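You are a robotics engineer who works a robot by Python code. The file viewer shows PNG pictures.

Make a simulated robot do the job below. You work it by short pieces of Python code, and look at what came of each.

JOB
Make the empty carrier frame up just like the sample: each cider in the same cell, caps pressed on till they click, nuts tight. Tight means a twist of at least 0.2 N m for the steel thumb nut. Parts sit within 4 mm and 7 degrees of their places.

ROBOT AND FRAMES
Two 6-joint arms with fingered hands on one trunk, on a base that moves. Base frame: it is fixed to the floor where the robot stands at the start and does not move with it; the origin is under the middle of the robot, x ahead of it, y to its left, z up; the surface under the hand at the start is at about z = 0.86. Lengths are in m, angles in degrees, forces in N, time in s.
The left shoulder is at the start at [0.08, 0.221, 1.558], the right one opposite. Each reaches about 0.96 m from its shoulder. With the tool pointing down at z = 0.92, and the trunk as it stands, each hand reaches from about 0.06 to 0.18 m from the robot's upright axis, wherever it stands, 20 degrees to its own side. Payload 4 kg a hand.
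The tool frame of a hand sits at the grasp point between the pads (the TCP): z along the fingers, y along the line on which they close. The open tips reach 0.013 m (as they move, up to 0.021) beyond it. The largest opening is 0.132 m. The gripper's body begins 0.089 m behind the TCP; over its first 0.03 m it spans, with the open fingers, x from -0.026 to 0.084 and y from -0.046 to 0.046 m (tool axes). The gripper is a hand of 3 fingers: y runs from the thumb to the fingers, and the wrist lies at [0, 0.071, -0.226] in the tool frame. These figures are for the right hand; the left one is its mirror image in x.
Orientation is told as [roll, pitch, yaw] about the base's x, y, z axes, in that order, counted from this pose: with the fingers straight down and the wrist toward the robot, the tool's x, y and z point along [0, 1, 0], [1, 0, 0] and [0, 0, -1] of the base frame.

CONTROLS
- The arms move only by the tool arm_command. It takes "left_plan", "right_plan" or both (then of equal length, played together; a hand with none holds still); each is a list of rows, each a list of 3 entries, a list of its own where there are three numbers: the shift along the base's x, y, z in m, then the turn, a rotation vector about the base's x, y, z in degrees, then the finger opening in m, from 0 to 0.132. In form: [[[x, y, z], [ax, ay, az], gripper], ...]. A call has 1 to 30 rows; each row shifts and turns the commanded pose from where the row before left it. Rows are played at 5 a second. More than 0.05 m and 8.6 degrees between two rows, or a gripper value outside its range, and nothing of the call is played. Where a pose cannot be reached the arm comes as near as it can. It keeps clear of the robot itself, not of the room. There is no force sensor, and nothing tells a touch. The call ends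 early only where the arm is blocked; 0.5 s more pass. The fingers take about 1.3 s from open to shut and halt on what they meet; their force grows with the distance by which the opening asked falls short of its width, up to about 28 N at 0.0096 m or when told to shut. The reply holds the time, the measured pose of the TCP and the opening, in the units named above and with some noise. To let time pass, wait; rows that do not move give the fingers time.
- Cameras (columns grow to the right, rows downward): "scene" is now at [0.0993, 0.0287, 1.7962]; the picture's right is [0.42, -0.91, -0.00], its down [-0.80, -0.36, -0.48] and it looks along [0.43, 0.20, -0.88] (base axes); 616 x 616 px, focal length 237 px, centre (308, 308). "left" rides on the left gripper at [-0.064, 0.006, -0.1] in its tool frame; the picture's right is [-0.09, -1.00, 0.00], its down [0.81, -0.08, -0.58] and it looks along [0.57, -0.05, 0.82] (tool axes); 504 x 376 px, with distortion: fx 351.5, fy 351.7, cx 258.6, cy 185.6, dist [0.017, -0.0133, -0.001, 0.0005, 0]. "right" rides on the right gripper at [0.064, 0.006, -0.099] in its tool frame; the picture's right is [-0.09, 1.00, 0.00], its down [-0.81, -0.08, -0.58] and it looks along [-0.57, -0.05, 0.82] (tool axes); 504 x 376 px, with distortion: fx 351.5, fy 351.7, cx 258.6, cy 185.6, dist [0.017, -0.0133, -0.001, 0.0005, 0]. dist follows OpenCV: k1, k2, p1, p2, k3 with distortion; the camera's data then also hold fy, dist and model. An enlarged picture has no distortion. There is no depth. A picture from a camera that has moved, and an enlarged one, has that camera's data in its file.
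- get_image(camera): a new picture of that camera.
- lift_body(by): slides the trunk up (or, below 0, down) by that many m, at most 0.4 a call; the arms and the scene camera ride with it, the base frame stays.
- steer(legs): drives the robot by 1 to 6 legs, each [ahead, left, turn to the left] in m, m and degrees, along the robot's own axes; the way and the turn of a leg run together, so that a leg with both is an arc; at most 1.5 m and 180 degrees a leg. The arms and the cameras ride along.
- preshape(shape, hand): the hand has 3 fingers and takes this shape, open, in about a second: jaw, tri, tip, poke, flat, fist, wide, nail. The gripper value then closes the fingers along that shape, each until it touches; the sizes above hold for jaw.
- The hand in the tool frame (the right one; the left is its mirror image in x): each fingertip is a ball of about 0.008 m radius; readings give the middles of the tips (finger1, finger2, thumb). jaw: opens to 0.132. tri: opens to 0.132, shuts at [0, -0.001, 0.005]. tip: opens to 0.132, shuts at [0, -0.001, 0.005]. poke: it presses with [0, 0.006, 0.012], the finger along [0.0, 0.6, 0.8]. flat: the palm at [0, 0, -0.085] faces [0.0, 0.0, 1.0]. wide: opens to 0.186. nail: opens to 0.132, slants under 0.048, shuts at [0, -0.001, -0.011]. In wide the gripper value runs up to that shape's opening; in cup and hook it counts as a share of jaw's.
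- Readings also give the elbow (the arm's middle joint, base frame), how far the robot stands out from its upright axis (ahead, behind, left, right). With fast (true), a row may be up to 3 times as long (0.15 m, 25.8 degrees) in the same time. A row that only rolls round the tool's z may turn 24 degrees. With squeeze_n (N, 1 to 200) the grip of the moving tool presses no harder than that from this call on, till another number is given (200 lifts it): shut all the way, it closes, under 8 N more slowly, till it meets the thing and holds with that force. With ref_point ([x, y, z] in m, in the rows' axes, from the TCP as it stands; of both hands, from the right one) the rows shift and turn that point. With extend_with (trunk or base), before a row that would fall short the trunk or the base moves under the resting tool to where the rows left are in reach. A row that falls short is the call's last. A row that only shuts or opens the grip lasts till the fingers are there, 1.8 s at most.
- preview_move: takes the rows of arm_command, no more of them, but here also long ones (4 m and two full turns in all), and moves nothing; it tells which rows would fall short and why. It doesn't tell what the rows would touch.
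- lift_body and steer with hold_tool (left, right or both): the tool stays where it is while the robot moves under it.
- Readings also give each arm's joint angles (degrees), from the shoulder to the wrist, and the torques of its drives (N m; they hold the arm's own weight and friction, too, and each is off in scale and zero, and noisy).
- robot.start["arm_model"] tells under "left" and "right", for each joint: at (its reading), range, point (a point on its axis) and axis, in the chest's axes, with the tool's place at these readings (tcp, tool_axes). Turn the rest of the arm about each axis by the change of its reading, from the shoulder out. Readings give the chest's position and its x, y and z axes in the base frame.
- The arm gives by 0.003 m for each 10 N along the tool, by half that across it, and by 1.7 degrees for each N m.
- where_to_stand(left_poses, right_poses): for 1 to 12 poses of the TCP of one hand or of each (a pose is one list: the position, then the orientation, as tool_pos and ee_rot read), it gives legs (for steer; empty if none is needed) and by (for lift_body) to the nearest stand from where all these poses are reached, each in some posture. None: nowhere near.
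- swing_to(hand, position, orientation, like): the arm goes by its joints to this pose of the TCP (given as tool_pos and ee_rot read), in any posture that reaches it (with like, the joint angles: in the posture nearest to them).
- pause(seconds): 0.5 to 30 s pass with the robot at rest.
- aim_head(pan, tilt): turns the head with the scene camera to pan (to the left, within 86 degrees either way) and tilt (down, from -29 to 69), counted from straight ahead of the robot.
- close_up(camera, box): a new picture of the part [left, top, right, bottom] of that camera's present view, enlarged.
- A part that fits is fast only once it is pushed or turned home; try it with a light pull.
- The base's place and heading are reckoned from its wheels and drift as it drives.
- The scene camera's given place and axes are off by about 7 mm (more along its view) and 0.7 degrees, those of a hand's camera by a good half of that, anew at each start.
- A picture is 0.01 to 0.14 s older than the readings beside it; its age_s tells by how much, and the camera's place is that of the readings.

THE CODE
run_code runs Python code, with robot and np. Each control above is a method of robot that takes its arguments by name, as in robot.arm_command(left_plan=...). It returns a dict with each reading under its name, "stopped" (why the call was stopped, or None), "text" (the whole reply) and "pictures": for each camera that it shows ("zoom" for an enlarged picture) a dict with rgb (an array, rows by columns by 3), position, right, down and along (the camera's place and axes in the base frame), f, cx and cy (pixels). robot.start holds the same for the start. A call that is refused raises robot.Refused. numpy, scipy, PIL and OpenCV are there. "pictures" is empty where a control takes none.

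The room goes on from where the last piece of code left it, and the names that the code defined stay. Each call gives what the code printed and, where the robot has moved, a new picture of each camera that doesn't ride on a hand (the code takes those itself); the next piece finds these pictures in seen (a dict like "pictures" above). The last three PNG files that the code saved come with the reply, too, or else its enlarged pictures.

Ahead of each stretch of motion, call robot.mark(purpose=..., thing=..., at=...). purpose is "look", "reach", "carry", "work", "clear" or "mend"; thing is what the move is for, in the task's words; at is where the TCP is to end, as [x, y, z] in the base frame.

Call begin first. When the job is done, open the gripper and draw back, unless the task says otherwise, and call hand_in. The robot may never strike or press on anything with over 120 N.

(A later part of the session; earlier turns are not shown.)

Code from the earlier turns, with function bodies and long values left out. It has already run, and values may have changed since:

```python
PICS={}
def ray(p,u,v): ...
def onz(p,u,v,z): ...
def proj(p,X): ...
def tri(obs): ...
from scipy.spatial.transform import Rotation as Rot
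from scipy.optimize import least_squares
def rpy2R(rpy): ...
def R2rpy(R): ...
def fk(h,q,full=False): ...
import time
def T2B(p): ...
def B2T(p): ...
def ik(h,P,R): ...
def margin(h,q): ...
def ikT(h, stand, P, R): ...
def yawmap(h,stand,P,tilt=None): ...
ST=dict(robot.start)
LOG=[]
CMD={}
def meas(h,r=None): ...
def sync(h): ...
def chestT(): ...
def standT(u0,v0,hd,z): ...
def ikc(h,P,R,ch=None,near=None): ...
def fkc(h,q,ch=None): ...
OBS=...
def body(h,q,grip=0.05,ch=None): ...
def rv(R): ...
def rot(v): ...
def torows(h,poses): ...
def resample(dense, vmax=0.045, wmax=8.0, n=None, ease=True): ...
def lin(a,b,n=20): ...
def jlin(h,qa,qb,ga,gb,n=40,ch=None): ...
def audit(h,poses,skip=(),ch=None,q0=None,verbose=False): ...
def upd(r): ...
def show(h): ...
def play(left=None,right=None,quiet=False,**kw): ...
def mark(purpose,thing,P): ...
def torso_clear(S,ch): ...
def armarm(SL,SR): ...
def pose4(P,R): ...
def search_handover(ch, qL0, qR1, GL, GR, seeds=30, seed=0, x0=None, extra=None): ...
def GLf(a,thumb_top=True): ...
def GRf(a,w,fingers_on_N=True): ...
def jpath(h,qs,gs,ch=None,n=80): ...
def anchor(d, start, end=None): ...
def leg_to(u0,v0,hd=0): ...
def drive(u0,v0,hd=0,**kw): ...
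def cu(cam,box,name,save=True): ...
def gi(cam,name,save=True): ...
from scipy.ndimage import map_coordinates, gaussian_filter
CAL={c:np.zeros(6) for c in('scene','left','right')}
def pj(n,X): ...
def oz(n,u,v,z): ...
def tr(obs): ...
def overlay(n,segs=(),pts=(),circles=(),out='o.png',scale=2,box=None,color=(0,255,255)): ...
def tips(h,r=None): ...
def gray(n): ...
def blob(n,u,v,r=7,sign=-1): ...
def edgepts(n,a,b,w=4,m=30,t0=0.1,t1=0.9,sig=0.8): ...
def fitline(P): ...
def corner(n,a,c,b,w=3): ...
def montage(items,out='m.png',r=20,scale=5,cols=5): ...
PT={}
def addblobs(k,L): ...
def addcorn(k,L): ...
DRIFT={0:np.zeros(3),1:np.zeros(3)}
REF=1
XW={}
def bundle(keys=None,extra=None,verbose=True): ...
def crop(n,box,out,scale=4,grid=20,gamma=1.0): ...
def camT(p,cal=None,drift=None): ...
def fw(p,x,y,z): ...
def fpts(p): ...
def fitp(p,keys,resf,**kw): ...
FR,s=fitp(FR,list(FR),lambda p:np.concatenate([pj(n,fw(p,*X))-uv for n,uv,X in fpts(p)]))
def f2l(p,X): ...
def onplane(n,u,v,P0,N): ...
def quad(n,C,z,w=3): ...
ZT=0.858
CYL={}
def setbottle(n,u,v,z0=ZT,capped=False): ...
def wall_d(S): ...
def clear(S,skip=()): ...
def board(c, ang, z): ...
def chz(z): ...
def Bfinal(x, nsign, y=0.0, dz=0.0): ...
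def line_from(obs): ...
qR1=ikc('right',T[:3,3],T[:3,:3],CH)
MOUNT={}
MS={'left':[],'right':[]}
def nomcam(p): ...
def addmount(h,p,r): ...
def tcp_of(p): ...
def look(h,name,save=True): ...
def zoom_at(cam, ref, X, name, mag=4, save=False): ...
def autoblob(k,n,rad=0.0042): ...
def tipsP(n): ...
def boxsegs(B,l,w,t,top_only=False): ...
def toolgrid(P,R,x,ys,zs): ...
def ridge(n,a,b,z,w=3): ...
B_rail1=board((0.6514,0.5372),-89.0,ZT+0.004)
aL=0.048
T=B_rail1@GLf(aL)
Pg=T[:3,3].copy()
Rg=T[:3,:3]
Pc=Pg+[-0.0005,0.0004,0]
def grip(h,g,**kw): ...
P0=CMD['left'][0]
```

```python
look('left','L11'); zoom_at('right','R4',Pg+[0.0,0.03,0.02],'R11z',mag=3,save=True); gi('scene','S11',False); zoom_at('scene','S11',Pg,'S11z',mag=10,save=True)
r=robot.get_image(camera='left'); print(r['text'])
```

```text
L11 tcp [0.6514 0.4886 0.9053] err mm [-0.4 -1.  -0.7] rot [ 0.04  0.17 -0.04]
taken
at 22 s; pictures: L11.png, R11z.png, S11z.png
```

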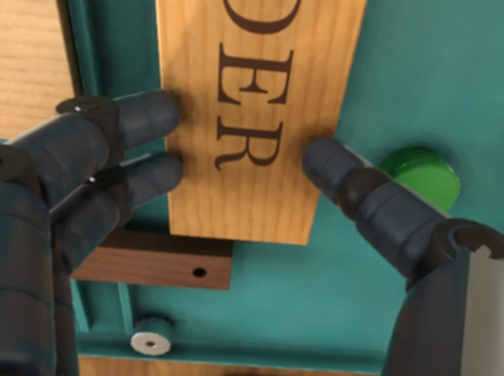

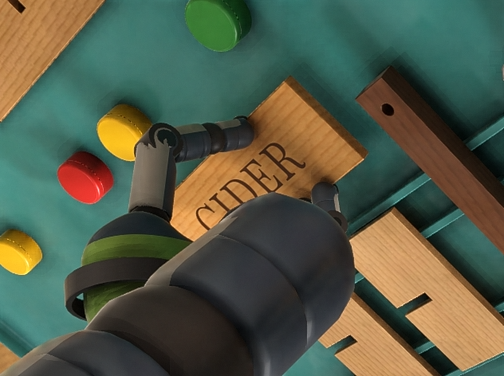

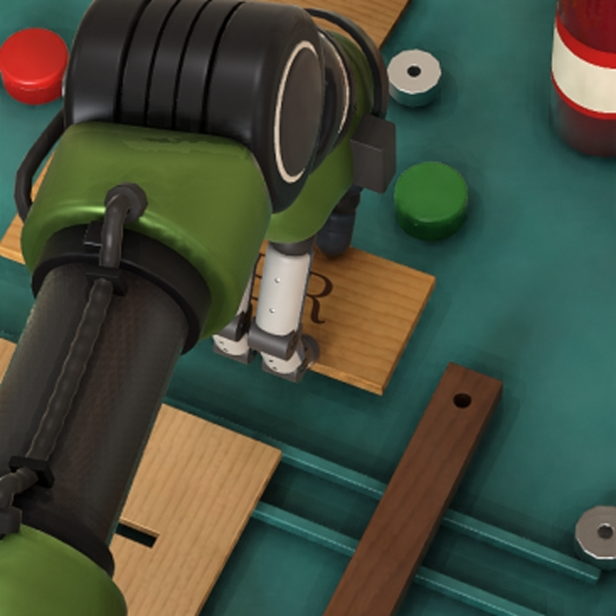

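```python
zoom_at('scene','S11',Pg+[0,0.06,0.02],'S11y',mag=7,save=True)
print(tr([('L11',307,244),('R11z',290,78),('S11z',434,276)])); print(tr([('L11',170,235),('R11z',360,162),('S11z',381,389)]))
cu('left',[130,60,370,260],'L11z');
```

```text
(array([0.6838, 0.4408, 0.8875]), [0.0004, 0.0017, 0.0016])
(array([0.6222, 0.441 , 0.8901]), [0.0004, 0.0016, 0.0017])
at 22 s; pictures: S11y.png, L11z.png
```

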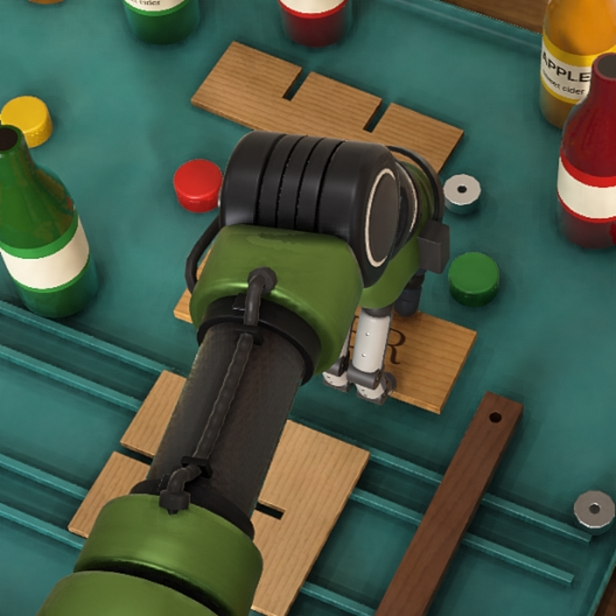

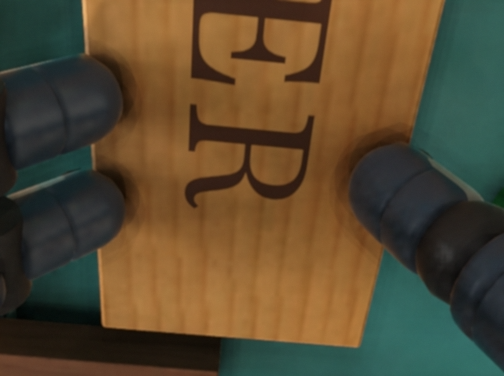

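```python
for z in(0.866,0.875,0.885,0.89): print(z,oz('S11y',174,311,z),oz('S11y',439,407,z),oz('S11y',476,332,z))
P0=CMD['left'][0]
mark('carry','rear side rail',P0+[0,0,0.035])
Rg2=rot([0,0,-3])@Rg
r=play(left=[(P0+[0,0,z],rot([0,0,-a])@Rg,0.0) for z,a in((0.006,0.5),(0.016,1.2),(0.028,2.2),(0.035,3))]); print(ST['left_fingertips'])
look('left','L12'); zoom_at('scene','S11',Pg+[0,0.06,0.04],'S12y',mag=7,save=True);
```

```text
0.866 [0.6302 0.639  0.866 ] [0.6347 0.4463 0.866 ] [0.6967 0.4472 0.866 ]
0.875 [0.6258 0.635  0.875 ] [0.6302 0.4441 0.875 ] [0.6916 0.445  0.875 ]
0.885 [0.6208 0.6305 0.885 ] [0.6252 0.4417 0.885 ] [0.6859 0.4426 0.885 ]
0.89 [0.6183 0.6283 0.89  ] [0.6227 0.4405 0.89  ] [0.6831 0.4414 0.89  ]
left P [0.6524 0.4907 0.9408] rpy [  0.1  -0.2 178.1] err mm [ 0.7  1.1 -0.2] rot [-0.1  0.2  0.1] grip 0.0452 q [10.5, 8.1, 0.0, 84.1, 10.0, -53.4, 164.5] tq [0.6, 10.05, 0.53, 7.14, 0.17, 0.32, -0.05]
[[-0.0116, 0.0294, 0.0055], [0.0114, 0.03, 0.0047], [-0.0004, -0.0286, 0.0025]]
L12 tcp [0.6523 0.4902 0.9407] err mm [ 0.6  0.6 -0.3] rot [-0.06  0.19  0.11]
at 23 s; pictures: scene, L12.png, S12y.png
```

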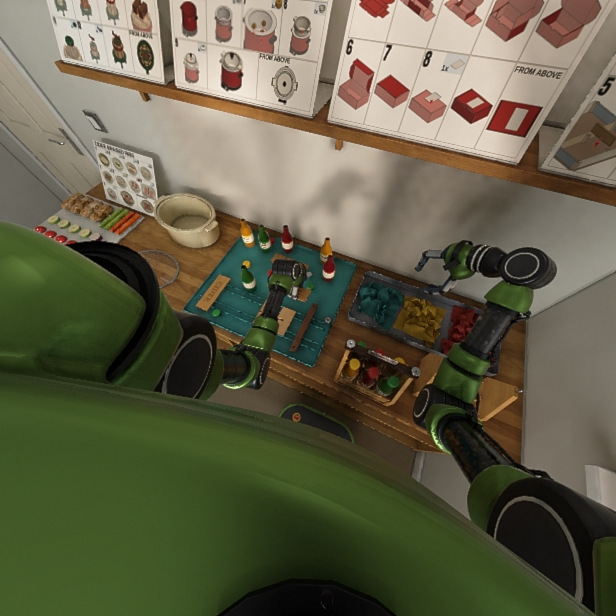

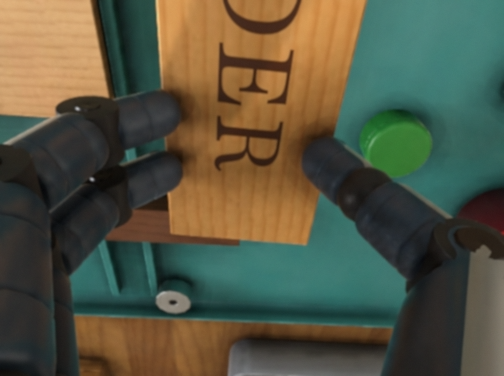

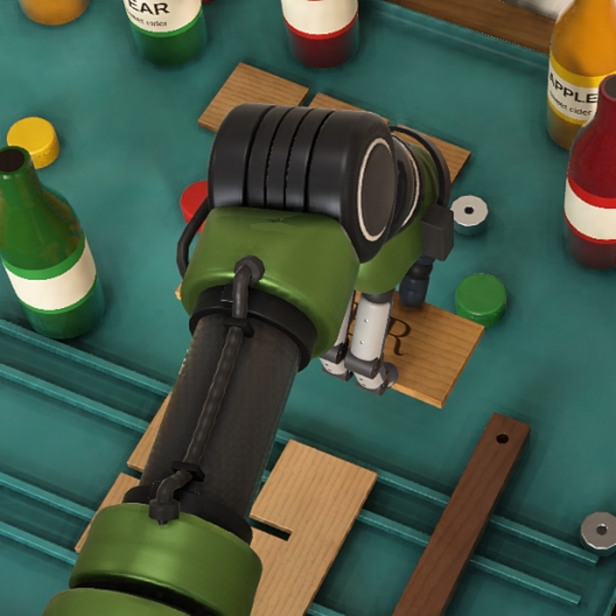

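```python
def camTool(n):
    # calibrated camera of a hand in its tool frame
    p=PICS[n]; t,Rm=MOUNT[p['cam']]; c=CAL[p['cam']]; o=t+Rm@c[:3]; R=Rm@Rot.from_rotvec(c[3:]).as_matrix()
    q=dict(p); q.update(position=o,right=R[:,0],down=R[:,1],along=R[:,2]); return q
def dpose(B,x): return B@pose4(x[:3],Rot.from_rotvec(x[3:]).as_matrix())
def edge_res(cam,B,a,b,E):
    o=cam['position']; A=(B@np.r_[a,1])[:3]-o; Bq=(B@np.r_[b,1])[:3]-o; N=np.cross(A,Bq); N/=np.linalg.norm(N)
    return E@N*cam['f']
def rays(cam,E): return np.array([ray(cam,*e)[1] for e in E])
def fit_edges(B0,items,prior=(0.01,0.01,0.01,0.1,0.1,0.1),sig=0.5,verbose=True):
    # items: (camera dict, point a, point b in the thing's frame, pixel points)
    D=[(c,a,b,rays(c,E)) for c,a,b,E in items]
    def f(x):
        B=dpose(B0,x); return np.concatenate([edge_res(c,B,a,b,E)/sig/np.sqrt(max(1,len(E)/6)) for c,a,b,E in D]+[x/np.array(prior)])
    s=least_squares(f,np.zeros(6),loss='soft_l1',x_scale=0.001); B=dpose(B0,s.x); sd=np.sqrt(np.diag(np.linalg.inv(s.jac.T@s.jac)))
    if verbose: print('shift mm',np.round(s.x[:3]*1000,1),'turn',np.round(np.degrees(s.x[3:]),2),'sd',np.round(sd[:3]*1000,1),np.round(np.degrees(sd[3:]),2),'res px',[round(float(np.median(np.abs(edge_res(c,B,a,b,E)))),2) for c,a,b,E in D])
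    return B
inv=np.linalg.inv
G0=GLf(0.047); G0[2,3]=0.0205; c=camTool('L12'); l,w,t=0.095,0.031,0.004
it=[(c,(-l,-w,t),(l,-w,t),np.r_[edgepts('L12',(157,0),(162,88)),edgepts('L12',(168,198),(170,235),m=12)]),(c,(-l,w,t),(l,w,t),np.r_[edgepts('L12',(366,0),(335,132)),edgepts('L12',(319,195),(307,244),m=12)]),(c,(l,-w,t),(l,w,t),edgepts('L12',(170,235),(307,244)))]
HL=fit_edges(inv(G0),it); GL=inv(HL); print(GL)
CH=chestT(); qL0=np.array(ST['left_joint angles'])
BH1,xh1=search_handover(CH,qL0,qR1,GL,GRf(-0.005,0.021,False),seeds=4,extra=lambda B:300*max(0,B[2,3]-1.15)+1000*max(0,0.62-B[0,3])+1000*max(0,0.22-B[1,3]))
```

```text
shift mm [ 1.   0.7 -1.9] turn [ 1.09 -0.51  0.08] sd [0.5 0.1 0.3] [0.54 0.43 0.11] res px [0.06, 0.18, 0.09]
[[ 1.     -0.0013 -0.0089  0.0462]
 [-0.0015 -0.9998 -0.0189 -0.0003]
 [-0.0089  0.019  -0.9998  0.022 ]
 [ 0.      0.      0.      1.    ]]
192 pos [0.6201 0.22   1.1498] L [-0.89  0.14  0.43] W [ 0.23 -0.69  0.69] N [0.39 0.71 0.59] aa 0.057
     [   4.   21.    0.   83.   92. -103.  129.] 12 0.115 0.089
     [ -3.  20.   0.  86.  80. -85. 132.] 30 0.081 0.074
194 pos [0.62 0.22 1.15] L [-0.9   0.07  0.42] W [ 0.29 -0.64  0.71] N [0.32 0.77 0.56] aa 0.057
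     [  5.  17.   0.  87.  93. -98. 129.] 17 0.109 0.072
     [ -4.  23.   0.  82.  79. -90. 131.] 25 0.087 0.09
200 pos [0.6216 0.22   1.15  ] L [-0.99  0.15  0.07] W [-0.03 -0.59  0.81] N [0.16 0.79 0.59] aa 0.057
     [   6.   14.    0.   89.   96. -103.  108.] 12 0.107 0.059
     [ -6.  14.   0.  99.  72. -84. 120.] 31 0.089 0.043
at 23 s; pictures: none, as the robot has not moved
```

```python
HELD={'left':None,'right':None}
def board_spheres(H,l=0.19,w=0.062,t=0.008):
    return np.array([[*(H@np.array([x,y,0,1]))[:3],t/2] for x in np.linspace(-l/2+t/2,l/2-t/2,13) for y in np.linspace(-w/2+t/2,w/2-t/2,4)])
def heldS(h,P,R):
    S=HELD[h]; return np.c_[S[:,:3]@R.T+P,S[:,3]]
def audit_held(h,poses,skip=()):
    if HELD[h] is None: return
    c=[(clear(heldS(h,P,R),skip),i) for i,(P,R,g) in enumerate(poses)]; print(h,'held clear',min(c,key=lambda x:x[0][0]),[x[0][0] for x in c][::max(1,len(c)//10)])
def audit2(pl,pr):
    n=max(len(pl),len(pr)); pl=list(pl)+[pl[-1]]*(n-len(pl)); pr=list(pr)+[pr[-1]]*(n-len(pr)); out=[]
    ql=np.array(ST['left_joint angles']); qr=np.array(ST['right_joint angles'])
    for a,b in zip(pl,pr):
        ql=ikc('left',a[0],a[1],near=ql); qr=ikc('right',b[0],b[1],near=qr)
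        SL=body('left',ql,max(a[2],0.03)); SR=body('right',qr,max(b[2],0.01))
        out.append((np.linalg.norm(SL[:,None,:3]-SR[None,:,:3],axis=2)-SL[:,None,3]-SR[None,:,3]).min())
    print('hand to hand',np.round(out,3))
def PR(T,g): return (T[:3,3].copy(),T[:3,:3].copy(),g)
def jroute(h,poses,start=None,ch=None):
    # joint-space route from the commanded pose through the given poses
    start=start or tuple(CMD[h]); q=ikc(h,start[0],start[1],ch,near=np.array(ST[h+'_joint angles'])) if start is not None else None
    qs=[q]+[p if isinstance(p,np.ndarray) else ikc(h,p[0],p[1],ch) for p in poses]
    gs=[start[2]]+[poses[-1][2] if isinstance(p,np.ndarray) else p[2] for p in poses]
    return anchor(jpath(h,qs,gs,ch),start,poses[-1])
def fixgrip(poses,g): return [(P,R,g) for P,R,_ in poses]
HELD['left']=board_spheres(HL)
GR=GRf(-0.005,0.021,False)
TL=BH1@GL; TRr=BH1@GR; TRpre=TRr@pose4([0,0,-0.055],np.eye(3))
P0,R0_,_=CMD['left']
dl=jroute('left',[(P0+[-0.005,-0.02,0.08],rot([0,0,-8])@R0_,0.0),PR(TL,0.0)])
dr=jroute('right',[PR(TRpre,0.045)])
pl=resample(dl,vmax=0.035,wmax=6.5); pr=fixgrip(resample(dr,n=len(pl)),0.045)
audit('left',pl); audit_held('left',pl); audit('right',pr); audit2(pl,pr)
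```

```text
left 19 rows; joint margin (np.float64(7.9), 0) max dq 6.3 clear ((0.087, 'table', 24), 0) q end [   4.   21.    0.   83.   92. -103.  129.]
left held clear ((0.064, 'y1', 7), 0) [0.064, 0.07, 0.086, 0.098, 0.113, 0.114, 0.106, 0.101, 0.096, 0.09, 0.082, 0.079, 0.082, 0.085, 0.081, 0.081, 0.083, 0.09, 0.094]
right 19 rows; joint margin (np.float64(22.9), 0) max dq 1.9 clear ((0.095, 'sampleH', 11), 18) q end [  1.  23.   0.  87.  81. -90. 136.]
hand to hand [0.322 0.322 0.313 0.298 0.281 0.262 0.242 0.222 0.203 0.184 0.167 0.148 0.125 0.103 0.084 0.068 0.054 0.046 0.045]
at 23 s; pictures: none, as the robot has not moved
```

```python
mark('carry','rear side rail',TL[:3,3])
r=play(left=pl,right=pr); look('left','L13'); look('right','R13')
gi('scene','S13',False); zoom_at('scene','S13',BH1[:3,3],'S13z',mag=5,save=True);
```

```text
left P [0.5885 0.2411 1.1811] rpy [ 35.2  42.3 107.2] err mm [ 0.9 -1.1 -1.4] rot [0.2 0.  0.2] grip 0.045 q [3.9, 20.2, 0.0, 84.9, 91.7, -102.8, 130.2] tq [0.39, 12.69, 0.07, 6.03, 1.33, 0.09, 0.13]
right P [0.6423 0.1675 1.2007] rpy [ -32.5   35.8 -119.1] err mm [0.6 0.7 0.8] rot [0.1 0.2 0.1] grip 0.0434 q [1.3, 22.3, 0.0, 89.0, 81.0, -90.1, 137.5] tq [-2.17, 10.88, -0.27, 7.88, 1.06, -0.02, 0.05]
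L13 tcp [0.589  0.2412 1.1813] err mm [ 1.4 -1.  -1.1] rot [0.16 0.08 0.14]
R13 tcp [0.6417 0.1678 1.2008] err mm [0. 1. 1.] rot [ 0.05  0.19 -0.01]
at 28 s; pictures: scene, L13.png, R13.png, S13z.png
```

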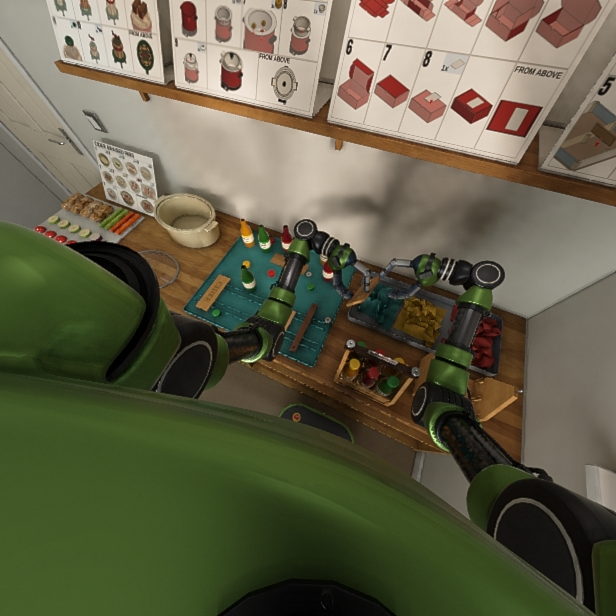

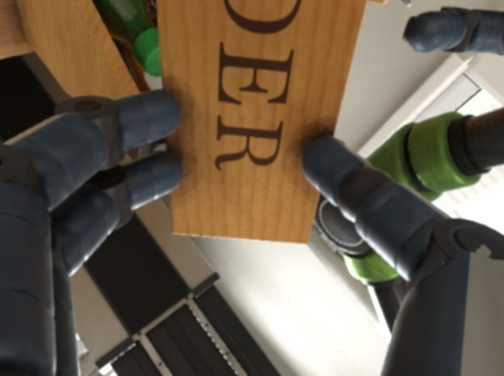

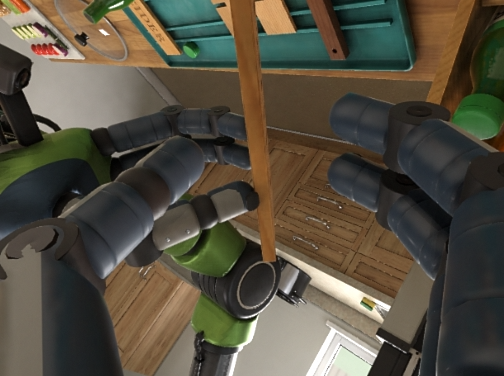

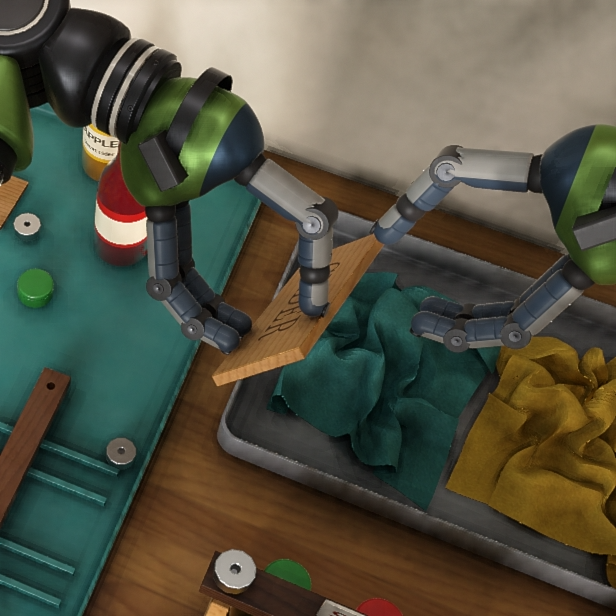

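```python
def tcp_best(h,n=None):
    # mean of the pose readings and the camera's pose of this state
    P,R=meas(h)
    if n is not None:
        P2,R2=tcp_of(n); P=(P+P2)/2; R=rot(rv(R2@R.T)/2)@R
    return pose4(P,R)
TLm=tcp_best('left','L13'); TRm=tcp_best('right','R13'); B=TLm@HL
print('board in right tool',inv(TRm)@B)
sg=boxsegs(B,0.19,0.062,0.008)
overlay('R13',segs=sg,out='o1.png',scale=2); overlay('S13z',segs=sg,out='o2.png',box=(190,200,420,410),scale=4);
```

```text
board in right tool [[-1.     -0.0004 -0.0035 -0.0027]
 [ 0.0035  0.0013 -1.      0.0022]
 [ 0.0004 -1.     -0.0013  0.0762]
 [ 0.      0.      0.      1.    ]]
at 28 s; pictures: o1.png, o2.png
```

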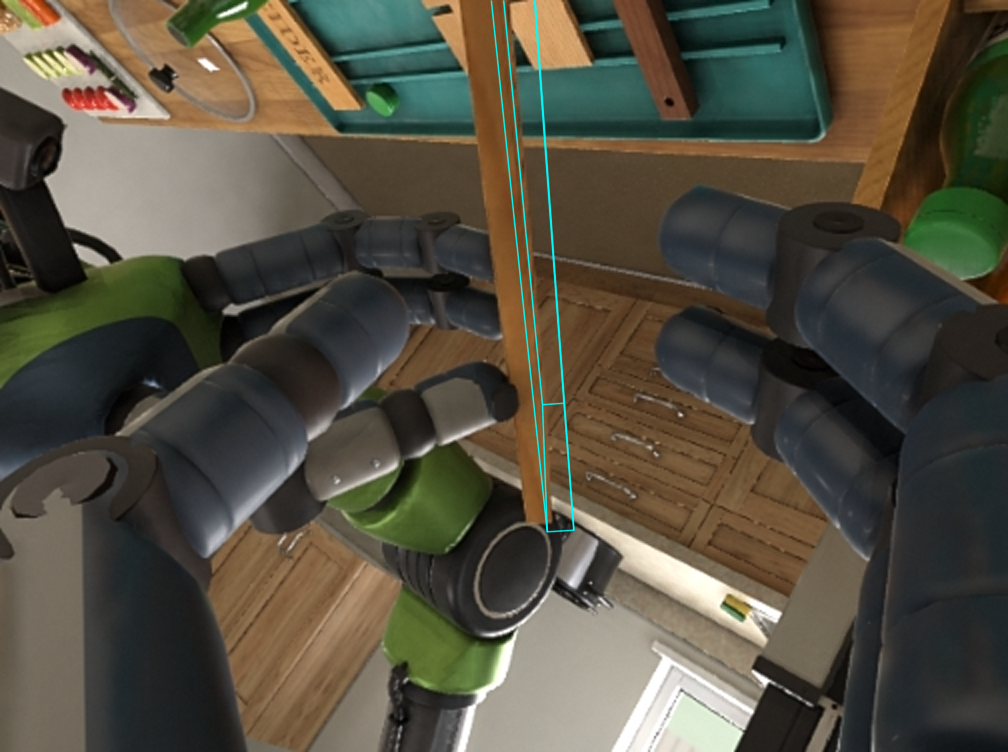

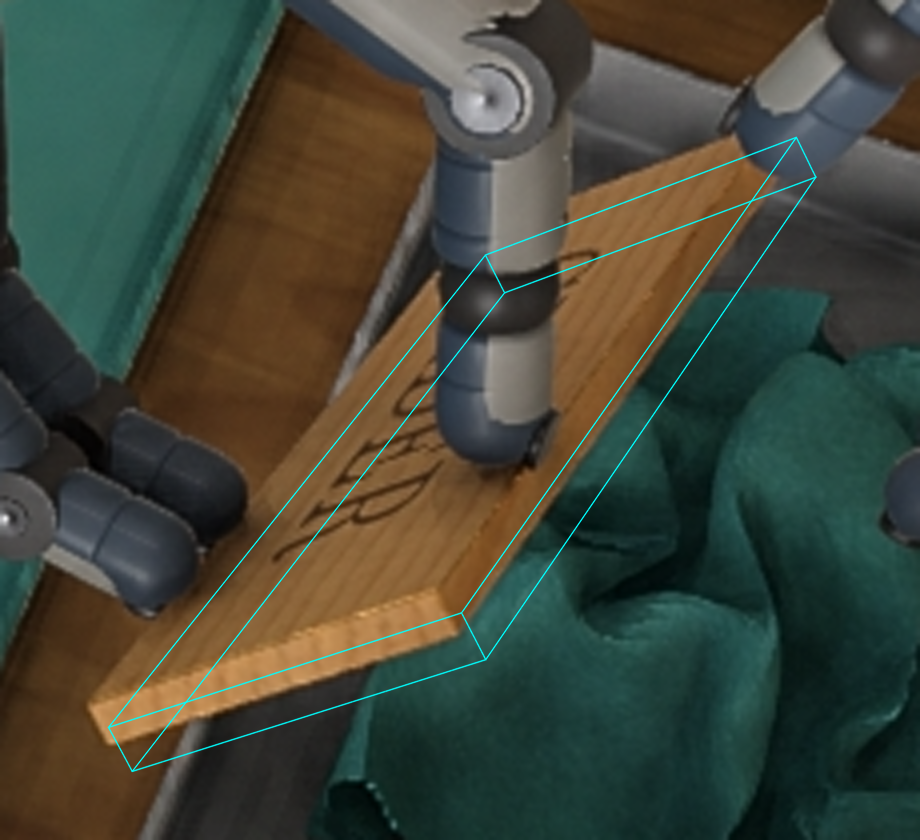

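```python
for n in('S0','s1_frame','S2','S4','S5','S11','S12y','S13'): p=PICS[n]; print(n,p['position'],p['along'],p['right'])
for n in('R2','R3','R4','R4y','R5z','R7z','R9z','R10z'): p=PICS[n]; print(n,p['position'],p['along'],p['right'])
print(np.array(MS['left']).std(0),np.array(MS['left']).mean(0)); print(np.array(MS['right']).mean(0))
zoom_at('right','R13',(B@[0.095,0,0,1])[:3],'R13e',mag=3,save=True); zoom_at('scene','S13',B[:3,3],'S13b',mag=10,save=True)
zoom_at('right','R13',XW['hnear'],'R13h',mag=4,save=True);
```

```text
S0 [0.0993 0.0287 1.7962] [ 0.4345  0.1998 -0.8782] [ 0.4154 -0.9096 -0.0015]
s1_frame [0.0976 0.0295 1.7962] [ 0.4353  0.1994 -0.8779] [ 0.4154 -0.9096 -0.0007]
S2 [0.1223 0.252  1.7963] [ 0.3874  0.2819 -0.8777] [ 0.5864 -0.81   -0.0013]
S4 [0.1223 0.2529 1.7963] [ 0.3874  0.2815 -0.8779] [ 0.5866 -0.8099 -0.0009]
S5 [0.1224 0.2524 1.7963] [ 0.3873  0.2817 -0.8778] [ 0.5866 -0.8099 -0.0011]
S11 [0.1219 0.2525 1.7963] [ 0.3876  0.2817 -0.8778] [ 0.5866 -0.8099 -0.0009]
S12y [0.1222 0.2527 1.7962] [ 0.3874  0.2816 -0.8779] [ 0.5866 -0.8099 -0.0009]
S13 [0.1229 0.2526 1.7962] [ 0.3871  0.2816 -0.878 ] [ 0.5866 -0.8099 -0.0012]
R2 [0.6877 0.1411 1.3336] [-0.4656  0.5862 -0.663 ] [-0.5162 -0.7884 -0.3346]
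R3 [0.6878 0.1436 1.3335] [-0.4666  0.5846 -0.6638] [-0.5143 -0.7899 -0.3341]
R4 [0.6879 0.1435 1.3336] [-0.4665  0.5847 -0.6638] [-0.5143 -0.7898 -0.3342]
R4y [0.6879 0.1435 1.3336] [-0.4665  0.5847 -0.6638] [-0.5143 -0.7898 -0.3342]
R5z [0.6882 0.1432 1.3334] [-0.4668  0.5848 -0.6635] [-0.5144 -0.7898 -0.3342]
R7z [0.6878 0.1434 1.3336] [-0.4666  0.5847 -0.6637] [-0.5144 -0.7898 -0.3343]
R9z [0.6878 0.1432 1.3335] [-0.4666  0.5848 -0.6636] [-0.5144 -0.7898 -0.3343]
R10z [0.6877 0.1433 1.3336] [-0.4667  0.5848 -0.6636] [-0.5144 -0.7898 -0.3343]
[0.0007 0.0004 0.0008 0.0556 0.0557 0.0886] [ -0.0643   0.0059  -0.1002 -26.5061  29.0815 -91.9968]
[  0.065    0.0055  -0.0991 -26.51   -29.1477  92.0033]
at 28 s; pictures: R13e.png, S13b.png, R13h.png
```

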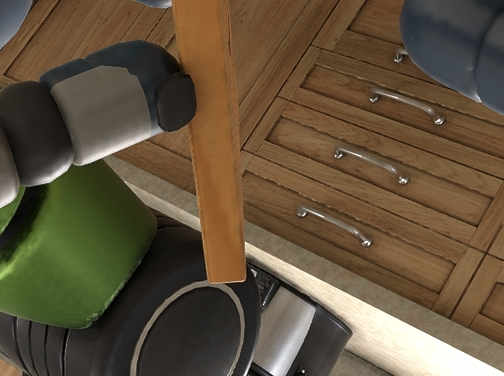

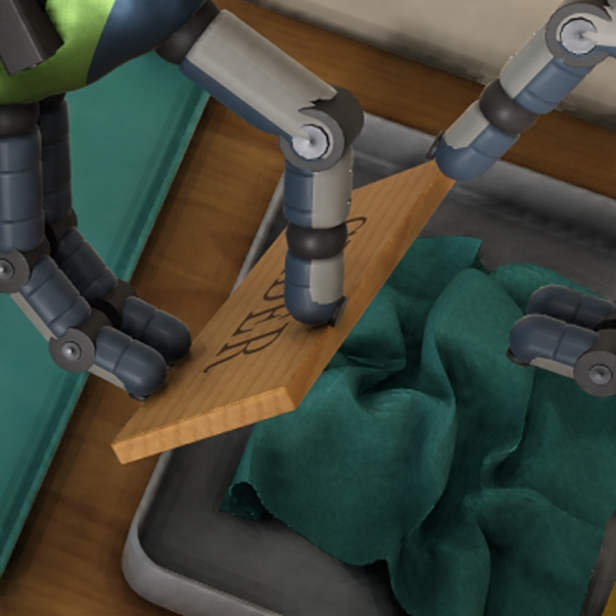

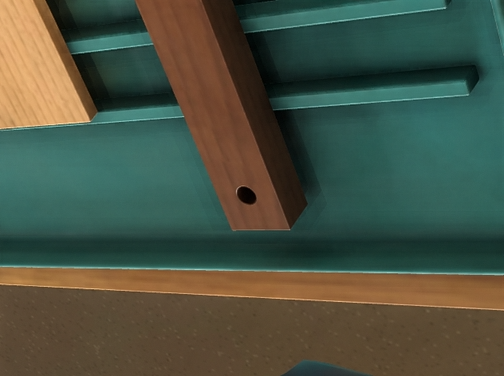

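```python
NOISE={}
def skey(p): return (p['cam'],)+tuple(np.round(p['position'],4))
def camT(p,cal=None,drift=None,noise=None):
    if isinstance(p,str): p=PICS[p]
    if '_nom' not in p: p['_nom']=nomcam(p); p['_key']=skey(p)
    o,R=p['_nom']; c=(cal or CAL)[p['cam']]
    e=(NOISE if noise is None else noise).get(p['_key'])
    if e is not None: o=o+e[:3]; R=Rot.from_rotvec(e[3:]).as_matrix()@R
    o=o+R@c[:3]; R=R@Rot.from_rotvec(c[3:]).as_matrix()
    d=(drift or DRIFT)[p['stand']]
    if np.any(d): Rz=Rot.from_euler('z',d[2]).as_matrix(); o=Rz@o+np.array([d[0],d[1],0]); R=Rz@R
    q=dict(p); q.update(position=o,right=R[:,0],down=R[:,1],along=R[:,2]); return q
for n,r in(('L0',robot.start),('R0',robot.start),('L1',LOG[0]),('R1',LOG[0]),('L2',LOG[1]),('R2',LOG[1])): PICS[n]['ST']=r
def noise_prior(p):
    if p['cam']=='scene': return np.zeros(6),np.array([.0003]*3+[.0003]*3)
    if 'ST' not in p: return np.zeros(6),np.array([.0007]*3+[.0012]*3)
    P,R=meas(p['cam'],p['ST']); P2,R2=tcp_of(p)
    return np.r_[(P-P2)/2,np.radians(rv(R@R2.T))/2],np.array([.0005]*3+[.0009]*3)
from scipy.sparse import lil_matrix
def bundle(keys=None,verbose=True,dist=()):
    keys=keys or [k for k in PT if len(PT[k])>=2]; byp={}
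    for i,k in enumerate(keys):
        for n,u,v in PT[k]: byp.setdefault(n,[]).append((i,u,v)); camT(n)
    byp={n:np.array(L) for n,L in byp.items()}
    stands=sorted({PICS[n]['stand'] for n in byp}-{REF}); sk={}
    for n in byp: sk.setdefault(PICS[n]['_key'],noise_prior(PICS[n]))
    SK=list(sk); mu=np.array([sk[k][0] for k in SK]); sg=np.array([sk[k][1] for k in SK])
    X0=np.array([XW[k] if k in XW else tr(PT[k])[0] for k in keys])
    x0=np.r_[CAL['scene'],CAL['left'],CAL['right'],np.ravel([DRIFT[s] for s in stands]),np.ravel([NOISE.get(k,sk[k][0]) for k in SK]),X0.ravel()]; n1=18+3*len(stands); ns=n1+6*len(SK)
    def unpack(x):
        cal=dict(scene=x[:6],left=x[6:12],right=x[12:18]); dr={REF:np.zeros(3)}; dr.update({s:x[18+3*i:21+3*i] for i,s in enumerate(stands)}); return cal,dr,dict(zip(SK,x[n1:ns].reshape(-1,6))),x[ns:].reshape(-1,3)
    def f(x):
        cal,dr,nz,X=unpack(x); r=[]
        for n,L in byp.items():
            e=(np.atleast_2d(proj(camT(n,cal,dr,nz),X[L[:,0].astype(int)]))-L[:,1:]).ravel()/0.6; r.append(np.sign(e)*np.sqrt(8*(np.sqrt(1+e*e/4)-1)))
        r.append(x[:6]/np.array([.004,.004,.007,.008,.008,.008])); r.append(x[6:18]/np.tile([.0025,.0025,.004,.0045,.0045,.0045],2)); r.append(x[18:n1]/np.tile([.01,.01,.02],len(stands))); r.append(((x[n1:ns].reshape(-1,6)-mu)/sg).ravel())
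        return np.concatenate(r)
    s=least_squares(f,x0,x_scale=0.001,max_nfev=12); cal,dr,nz,X=unpack(s.x); CAL.update({k:v.copy() for k,v in cal.items()}); DRIFT.update(dr); XW.update(dict(zip(keys,X))); NOISE.update(nz)
    sd=np.sqrt(np.diag(np.linalg.inv(s.jac.T@s.jac))); print('chi2',round(2*s.cost,1),'dof',len(s.fun)-len(s.x))
    for i,c in enumerate(('scene','left','right')): print(c,np.round(cal[c][:3]*1000,1),np.round(np.degrees(cal[c][3:]),2),'sd',np.round(sd[6*i:6*i+3]*1000,1),np.round(np.degrees(sd[6*i+3:6*i+6]),2))
    print('drift',dr)
    for i,k in enumerate(keys):
        e=[(n,round(float(np.linalg.norm(pj(n,X[i])-[u,v])),1)) for n,u,v in PT[k]]
        if verbose or max(x[1] for x in e)>1.5: print(k,X[i],np.round(sd[ns+3*i:ns+3*i+3]*1000,1),[x for x in e if x[1]>0.8])
addblobs('hfar',[('L4',169,346,11),('L5',186,318,11),('L7',194,271,11),('L9',189,319,11)]); addblobs('nut2',[('L12',173,302,6),('L11',151,343,6)]); addblobs('hnear',[('R13h',246,195,15)])
addcorn('hTR',[('L13',(319,195),(307,243),(173,235)),('S13b',(330,335),(288,386),(113,443)),('R13e',(193,135),(206,281),(246,281))])
addcorn('hTRb',[('S13b',(450,188),(296,407),(122,463)),('R13e',(206,281),(246,281),(232,60))])
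addcorn('hBR',[('L13',(307,243),(173,235),(170,198)),('S13b',(288,386),(113,443),(140,405))])
montage(PT['hTR']+PT['hTRb']+PT['hBR'],r=14,cols=7); t=time.time(); bundle(); print(time.time()-t)
```

```text
chi2 49.7 dof 79
scene [  1.1   5.2 -13.7] [ 0.13 -0.01  0.33] sd [1.8 2.2 2.5] [0.13 0.1  0.14]
left [ 4.5  5.4 -3.5] [-0.23  0.32 -0.33] sd [0.7 1.2 1.3] [0.13 0.11 0.14]
right [-0.   4.2 -3.8] [-0.41 -0.34 -0.37] sd [1.4 1.3 1.4] [0.14 0.12 0.12]
drift {1: array([0., 0., 0.]), 0: array([-0.0001, -0.0011, -0.0002])}
nut1 [0.7937 0.5001 0.8825] [0.7 0.8 1.8] []
nut2 [0.6037 0.3254 0.882 ] [0.6 0.7 1.6] []
hfar [0.6351 0.4061 0.8878] [0.6 0.7 1.6] []
hnear [0.4311 0.4054 0.8878] [0.8 0.8 1.8] []
snL [0.4497 0.2034 1.1054] [1.  0.9 1.3] []
snR [0.4456 0.0001 1.1053] [1.4 1.4 1.4] []
r1TR [0.6934 0.4753 0.874 ] [0.6 0.7 1.7] []
r1TL [0.6894 0.6645 0.8745] [0.9 1.2 2.1] []
ldTR [0.8486 0.5229 0.8726] [0.8 0.9 2. ] []
ldTL [0.8563 0.7127 0.8726] [1.3 1.6 2.3] []
cd2a [0.5843 0.4698 0.8797] [0.6 0.7 1.7] []
b3m [0.8948 0.6625 1.0273] [3.3 2.5 3.7] []
b5m [0.9029 0.4587 1.0295] [4.  1.8 4.3] []
r1BR [0.6315 0.474  0.8738] [0.6 0.7 1.7] []
hTR [0.5468 0.2171 1.2187] [1.  0.9 1.1] [('L13', 0.9)]
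hTRb [0.5436 0.2115 1.2139] [1.  0.9 1.1] []
hBR [0.5311 0.2597 1.1761] [0.9 0.8 1.1] [('L13', 1.1)]
6.30228853225708
at 28 s; pictures: m.png
```

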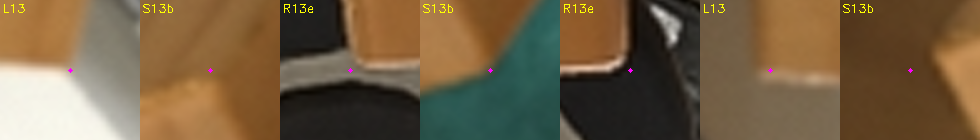

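```python
crop('S13b',(100,370,310,475),'c1.png',5,grid=10)
def tipcircles(n):
    p=PICS[n]; c=camT(n); ct=camTool(n); Rc=np.array([c['right'],c['down'],c['along']]).T; Rt=np.array([ct['right'],ct['down'],ct['along']]).T
    R=Rc@Rt.T; P=c['position']-R@ct['position']; return [(P+R@np.array(t),0.008) for t in p['ST'][p['cam']+'_fingertips']]
overlay('R13',circles=tipcircles('R13'),out='o1.png',box=(100,70,420,230),scale=3); overlay('L2',circles=tipcircles('L2'),out='o2.png',box=(40,60,460,230),scale=2.5);
```

```text
at 28 s; pictures: c1.png, o1.png, o2.png
```

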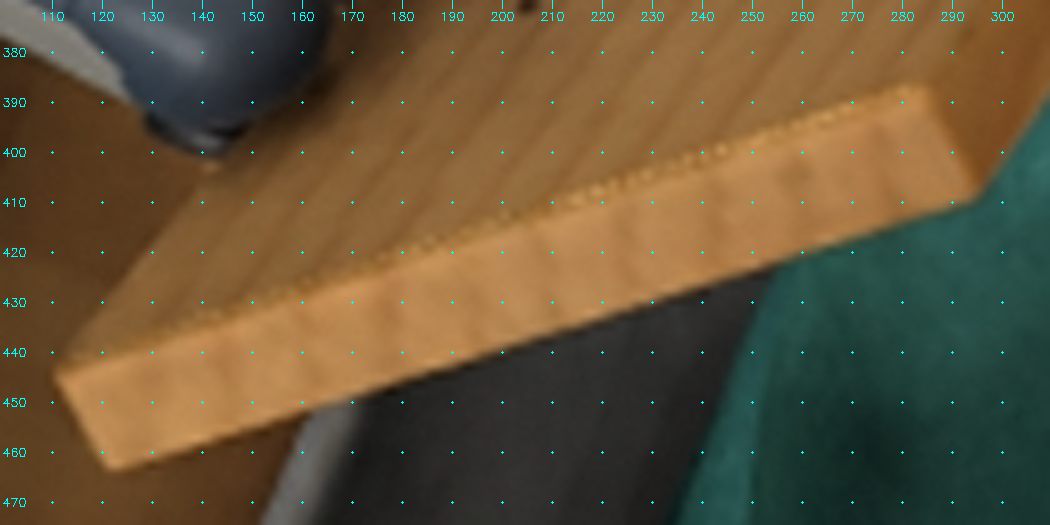

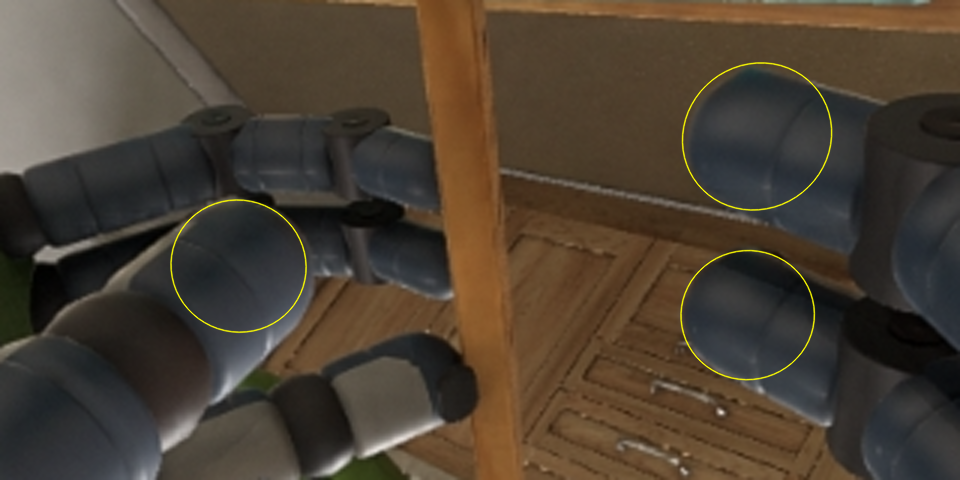

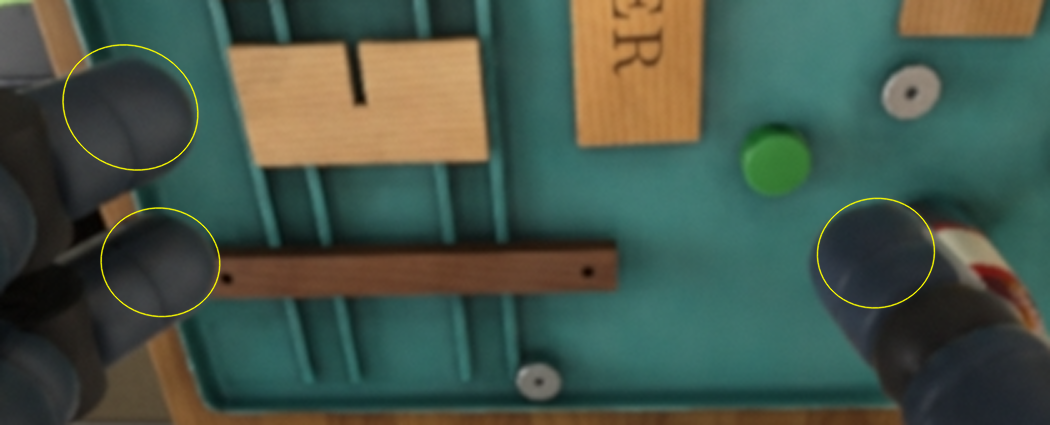

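```python
PT['hTR']=[PT['hTR'][0],('S13b',285.3,386.3),('R13e',206.3,281.5)]; PT['hBR']=[PT['hBR'][0],('S13b',110.0,443.5)]
def radial(n,c,r,angs,w=5,sig=0.8):
    im=PICS[n]['rgb'].astype(float); s=np.arange(-w-2,w+2.01,0.25); out=[]
    for a,ri in zip(angs,np.broadcast_to(r,len(angs))):
        d=np.array([np.cos(a),np.sin(a)]); t=np.array([-d[1],d[0]]); p=c+d*ri
        pr=np.mean([[map_coordinates(im[...,k],[(p+t*e)[1]+s*d[1],(p+t*e)[0]+s*d[0]],order=1,mode='nearest') for k in range(3)] for e in(-1,0,1)],0)
        gr=np.linalg.norm(gaussian_filter(pr,(0,sig*4),order=(0,1)),axis=0); gr[np.abs(s)>w]=0; out.append(p+d*s[gr.argmax()])
    return np.array(out)
TIPOBS=[]
def addtips(n,which=(0,1,2)):
    p=PICS[n]; h=p['cam']; c=camTool(n); dots=[]
    for i in which:
        X=np.array(p['ST'][h+'_fingertips'][i]); X[0]=np.sign(X[0])*0.012*(i<2); X[2]=0.005 if i<2 else 0.004; r=0.008 if i<2 else 0.009
        uv=proj(c,X); rp=np.linalg.norm(proj(c,X+r*c['right'])-uv)
        inward=proj(c,X+[0,-0.01*np.sign(X[1]),0.004])-uv; a0=np.arctan2(inward[1],inward[0])
        E=radial(n,uv,rp,a0+np.radians(np.linspace(-55,55,16)),w=6); TIPOBS.append((n,X,r,E)); dots+=list(E)
    return dots
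d1=addtips('L2'); d2=addtips('L7'); d3=addtips('R13'); d4=addtips('L3',(0,1)); d5=addtips('R1')
def camTool(n,cal=None):
    p=PICS[n]; t,Rm=MOUNT[p['cam']]; c=(cal or CAL)[p['cam']]; o=t+Rm@c[:3]; R=Rm@Rot.from_rotvec(c[3:]).as_matrix()
    q=dict(p); q.update(position=o,right=R[:,0],down=R[:,1],along=R[:,2]); return q
_TD=[(n,X,r,np.array([[*( (lambda d:(d@camTool(n)['right'],d@camTool(n)['down'],d@camTool(n)['along']))(ray(camTool(n),*e)[1]))] for e in E])) for n,X,r,E in TIPOBS]
def tipres(cal):
    out=[]
    for n,X,r,D in _TD:
        c=camTool(n,cal); d=D@np.array([c['right'],c['down'],c['along']]); v=X-c['position']; e=(np.linalg.norm(np.cross(d,v),axis=1)-r)/0.0007
        out.append(np.sign(e)*np.sqrt(2*(np.sqrt(1+e*e)-1))*np.sqrt(2/len(e)))
    return np.concatenate(out)
import inspect
def bundle(keys=None,verbose=True):
    keys=keys or [k for k in PT if len(PT[k])>=2]; byp={}
    for i,k in enumerate(keys):
        for n,u,v in PT[k]: byp.setdefault(n,[]).append((i,u,v)); camT(n)
    byp={n:np.array(L) for n,L in byp.items()}
    stands=sorted({PICS[n]['stand'] for n in byp}-{REF}); sk={}
    for n in byp: sk.setdefault(PICS[n]['_key'],noise_prior(PICS[n]))
    SK=list(sk); mu=np.array([sk[k][0] for k in SK]); sg=np.array([sk[k][1] for k in SK])
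    X0=np.array([XW[k] if k in XW else tr(PT[k])[0] for k in keys])
    x0=np.r_[CAL['scene'],CAL['left'],CAL['right'],np.ravel([DRIFT[s] for s in stands]),np.ravel([NOISE.get(k,sk[k][0]) for k in SK]),X0.ravel()]; n1=18+3*len(stands); ns=n1+6*len(SK)
    def unpack(x):
        cal=dict(scene=x[:6],left=x[6:12],right=x[12:18]); dr={REF:np.zeros(3)}; dr.update({s:x[18+3*i:21+3*i] for i,s in enumerate(stands)}); return cal,dr,dict(zip(SK,x[n1:ns].reshape(-1,6))),x[ns:].reshape(-1,3)
    def f(x):
        cal,dr,nz,X=unpack(x); r=[]
        for n,L in byp.items():
            e=(np.atleast_2d(proj(camT(n,cal,dr,nz),X[L[:,0].astype(int)]))-L[:,1:]).ravel()/0.6; r.append(np.sign(e)*np.sqrt(8*(np.sqrt(1+e*e/4)-1)))
        r.append(x[:6]/np.array([.004,.004,.008,.008,.008,.008])); r.append(x[6:18]/np.tile([.003,.003,.004,.0045,.0045,.0045],2)); r.append(x[18:n1]/np.tile([.01,.01,.02],len(stands))); r.append(((x[n1:ns].reshape(-1,6)-mu)/sg).ravel())
        r.append(tipres(cal))
        return np.concatenate(r)
    s=least_squares(f,x0,x_scale=0.001,max_nfev=12); cal,dr,nz,X=unpack(s.x); CAL.update({k:v.copy() for k,v in cal.items()}); DRIFT.update(dr); XW.update(dict(zip(keys,X))); NOISE.update(nz)
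    sd=np.sqrt(np.diag(np.linalg.inv(s.jac.T@s.jac))); print('chi2',round(2*s.cost,1),'tips',round((tipres(cal)**2).sum(),1))
    for i,c in enumerate(('scene','left','right')): print(c,np.round(cal[c][:3]*1000,1),np.round(np.degrees(cal[c][3:]),2),'sd',np.round(sd[6*i:6*i+3]*1000,1),np.round(np.degrees(sd[6*i+3:6*i+6]),2))
    print('drift',dr)
    for i,k in enumerate(keys):
        e=[(n,round(float(np.linalg.norm(pj(n,X[i])-[u,v])),1)) for n,u,v in PT[k]]
        if verbose or max(x[1] for x in e)>1.5: print(k,X[i],np.round(sd[ns+3*i:ns+3*i+3]*1000,1),[x for x in e if x[1]>0.8])
bundle()
overlay('R13',circles=[(c,r) for (c,_),r in zip(tipcircles('R13'),(.008,.008,.009))],pts=d3,out='o1.png',box=(100,70,420,230),scale=3); overlay('L7',circles=[(c,r) for (c,_),r in zip(tipcircles('L7'),(.008,.008,.009))],pts=d2,out='o2.png',box=(100,70,420,230),scale=3);
```

```text
chi2 60.8 tips 16.0
scene [  1.    3.2 -14.7] [ 0.01 -0.01  0.3 ] sd [1.6 2.  2. ] [0.12 0.1  0.12]
left [ 4.8  4.2 -3.1] [-0.27  0.3  -0.34] sd [0.4 0.5 0.8] [0.11 0.1  0.13]
right [-0.5  4.  -3.2] [-0.37 -0.28 -0.38] sd [0.4 0.5 1. ] [0.09 0.1  0.12]
drift {1: array([0., 0., 0.]), 0: array([ 0.0001, -0.0015, -0.    ])}
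nut1 [0.7939 0.5006 0.8814] [0.5 0.6 1. ] []
nut2 [0.6037 0.3256 0.8809] [0.4 0.6 0.8] []
hfar [0.6352 0.4065 0.8867] [0.3 0.6 0.7] []
hnear [0.4311 0.4057 0.8868] [0.5 0.7 0.9] []
snL [0.4502 0.2034 1.1049] [0.7 0.7 0.8] []
snR [ 0.4462 -0.0003  1.1052] [1. 1. 1.] []
r1TR [0.6935 0.4758 0.8729] [0.4 0.6 0.9] []
r1TL [0.6895 0.6653 0.8731] [0.8 1.  1.5] []
ldTR [0.8487 0.5234 0.8715] [0.7 0.7 1.4] []
ldTL [0.8564 0.7136 0.8711] [1.  1.3 1.7] []
cd2a [0.5843 0.4702 0.8785] [0.4 0.6 0.9] []
b3m [0.8957 0.6637 1.0257] [3.2 2.4 3.4] []
b5m [0.9039 0.4594 1.028 ] [3.9 1.7 4.1] []
r1BR [0.6316 0.4744 0.8727] [0.4 0.6 0.9] []
hTR [0.548  0.217  1.2179] [0.7 0.5 0.5] [('S13b', 1.2)]
hTRb [0.5444 0.2115 1.2136] [0.7 0.5 0.5] []
hBR [0.5337 0.2594 1.1761] [0.6 0.5 0.6] []
at 28 s; pictures: o1.png, o2.png
```

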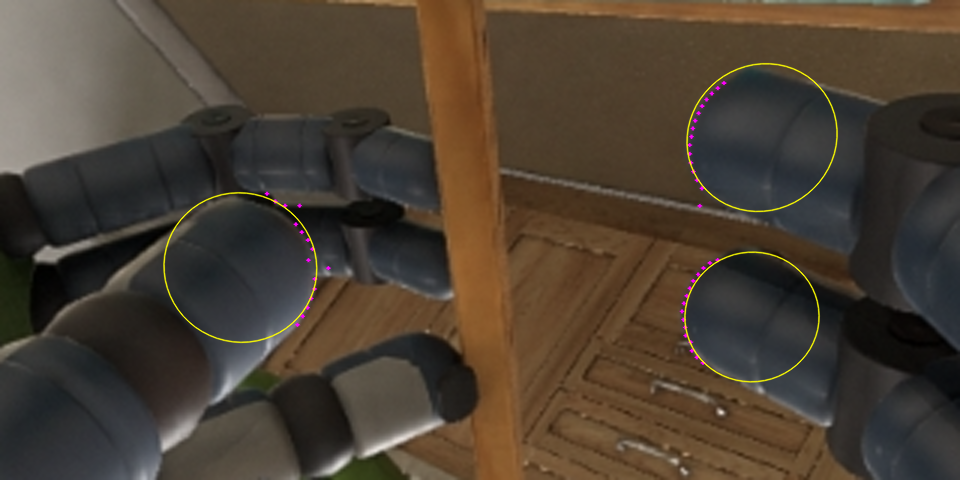

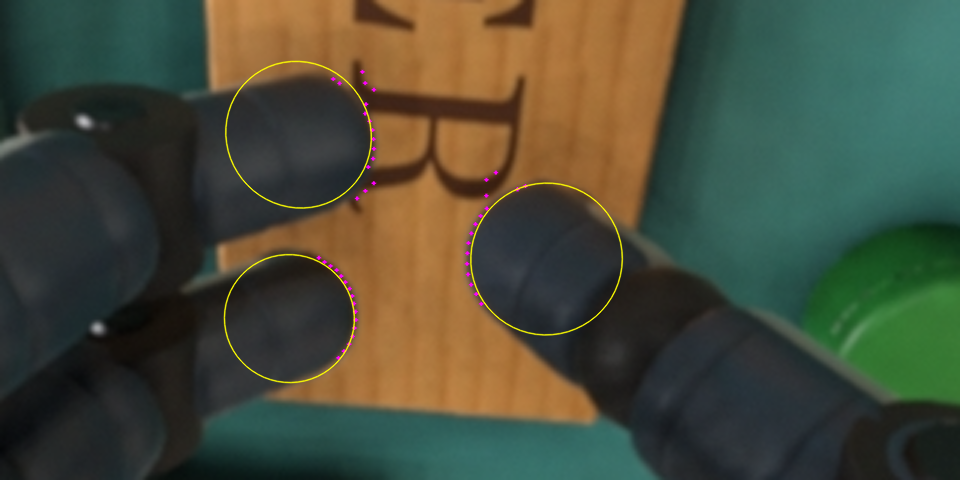

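```python
dz=0.865-ZT; ZT=0.865
for n in CYL: CYL[n]=(*CYL[n][:3],CYL[n][3]+dz,CYL[n][4]+dz)
OBS['table']=([0.345,-0.45,0.80],[1.0,2.5,ZT]); OBS['sample']=([0.37,-0.01,0.86],[0.526,0.215,1.04]); OBS['sampleH']=([0.43,-0.017,0.86],[0.466,0.222,1.11])
FR,s=fitp(FR,list(FR),lambda p:np.concatenate([pj(n,fw(p,*X))-uv for n,uv,X in fpts(p)])); print({k:round(v,4) for k,v in FR.items()},np.abs(s.fun).mean())
l,w,t=0.095,0.031,0.004
def toolW(n):
    c=camT(n); ct=camTool(n); R=np.array([c['right'],c['down'],c['along']]).T@np.array([ct['right'],ct['down'],ct['along']]); return pose4(c['position']-R@ct['position'],R)
cL,cR,cRe,cS=camT('L13'),camT('R13'),camT('R13e'),camT('S13b')
it=[(cL,(-l,-w,t),(l,-w,t),np.r_[edgepts('L13',(157,0),(163,88)),edgepts('L13',(170,198),(173,235),m=12)]),(cL,(-l,w,t),(l,w,t),np.r_[edgepts('L13',(366,0),(335,132)),edgepts('L13',(319,195),(307,243),m=12)]),(cL,(l,-w,t),(l,w,t),edgepts('L13',(173,235),(307,243))),
 (cR,(-l,w,t),(l,w,t),edgepts('R13',(231,0),(262,261),3)),(cRe,(-l,w,-t),(l,w,-t),edgepts('R13e',(232,60),(246,281),3)),(cRe,(l,w,t),(l,w,-t),edgepts('R13e',(206,281),(246,281),3)),
 (cS,(-l,w,-t),(l,w,-t),edgepts('S13b',(450,188),(296,409),3)),(cS,(l,-w,-t),(l,w,-t),edgepts('S13b',(296,409),(122,464),3)),(cS,(-l,-w,t),(l,-w,t),edgepts('S13b',(195,335),(280,228),4))]
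B=fit_edges(B@pose4([0,0,0.006],np.eye(3)),it)
HL=inv(toolW('L13'))@B; print('in left',HL); HR=inv(toolW('R13'))@B; print('in right',HR)
overlay('R13',segs=boxsegs(B,0.19,0.062,0.008),out='o1.png',scale=2);
```

```text
{'cu': 0.5215, 'cv': -0.1888, 'psi': -0.0288, 'z0': 0.8634, 'tf': 0.0105, 'D': 0.0754, 'Li': 0.0962, 'tw': 0.0116, 'hs': 0.0825, 'H': 0.2112, 'Dt': 0.0155, 'hst': 0.0224} 0.44262804693096625
shift mm [0.4 0.6 0.7] turn [-0.56  0.05  0.7 ] sd [0.1 0.1 0.1] [0.13 0.06 0.1 ] res px [0.26, 0.26, 0.52, 1.2, 3.11, 0.69, 1.33, 0.87, 1.44]
in left [[ 0.9999 -0.0135 -0.0079 -0.0456]
 [-0.0135 -0.9999  0.0093 -0.0012]
 [-0.0081 -0.0092 -0.9999  0.0162]
 [ 0.      0.      0.      1.    ]]
in right [[-0.9999  0.0122 -0.004  -0.0032]
 [ 0.0042  0.0109 -0.9999 -0.0049]
 [-0.0122 -0.9999 -0.011   0.0754]
 [ 0.      0.      0.      1.    ]]
at 28 s; pictures: o1.png
```

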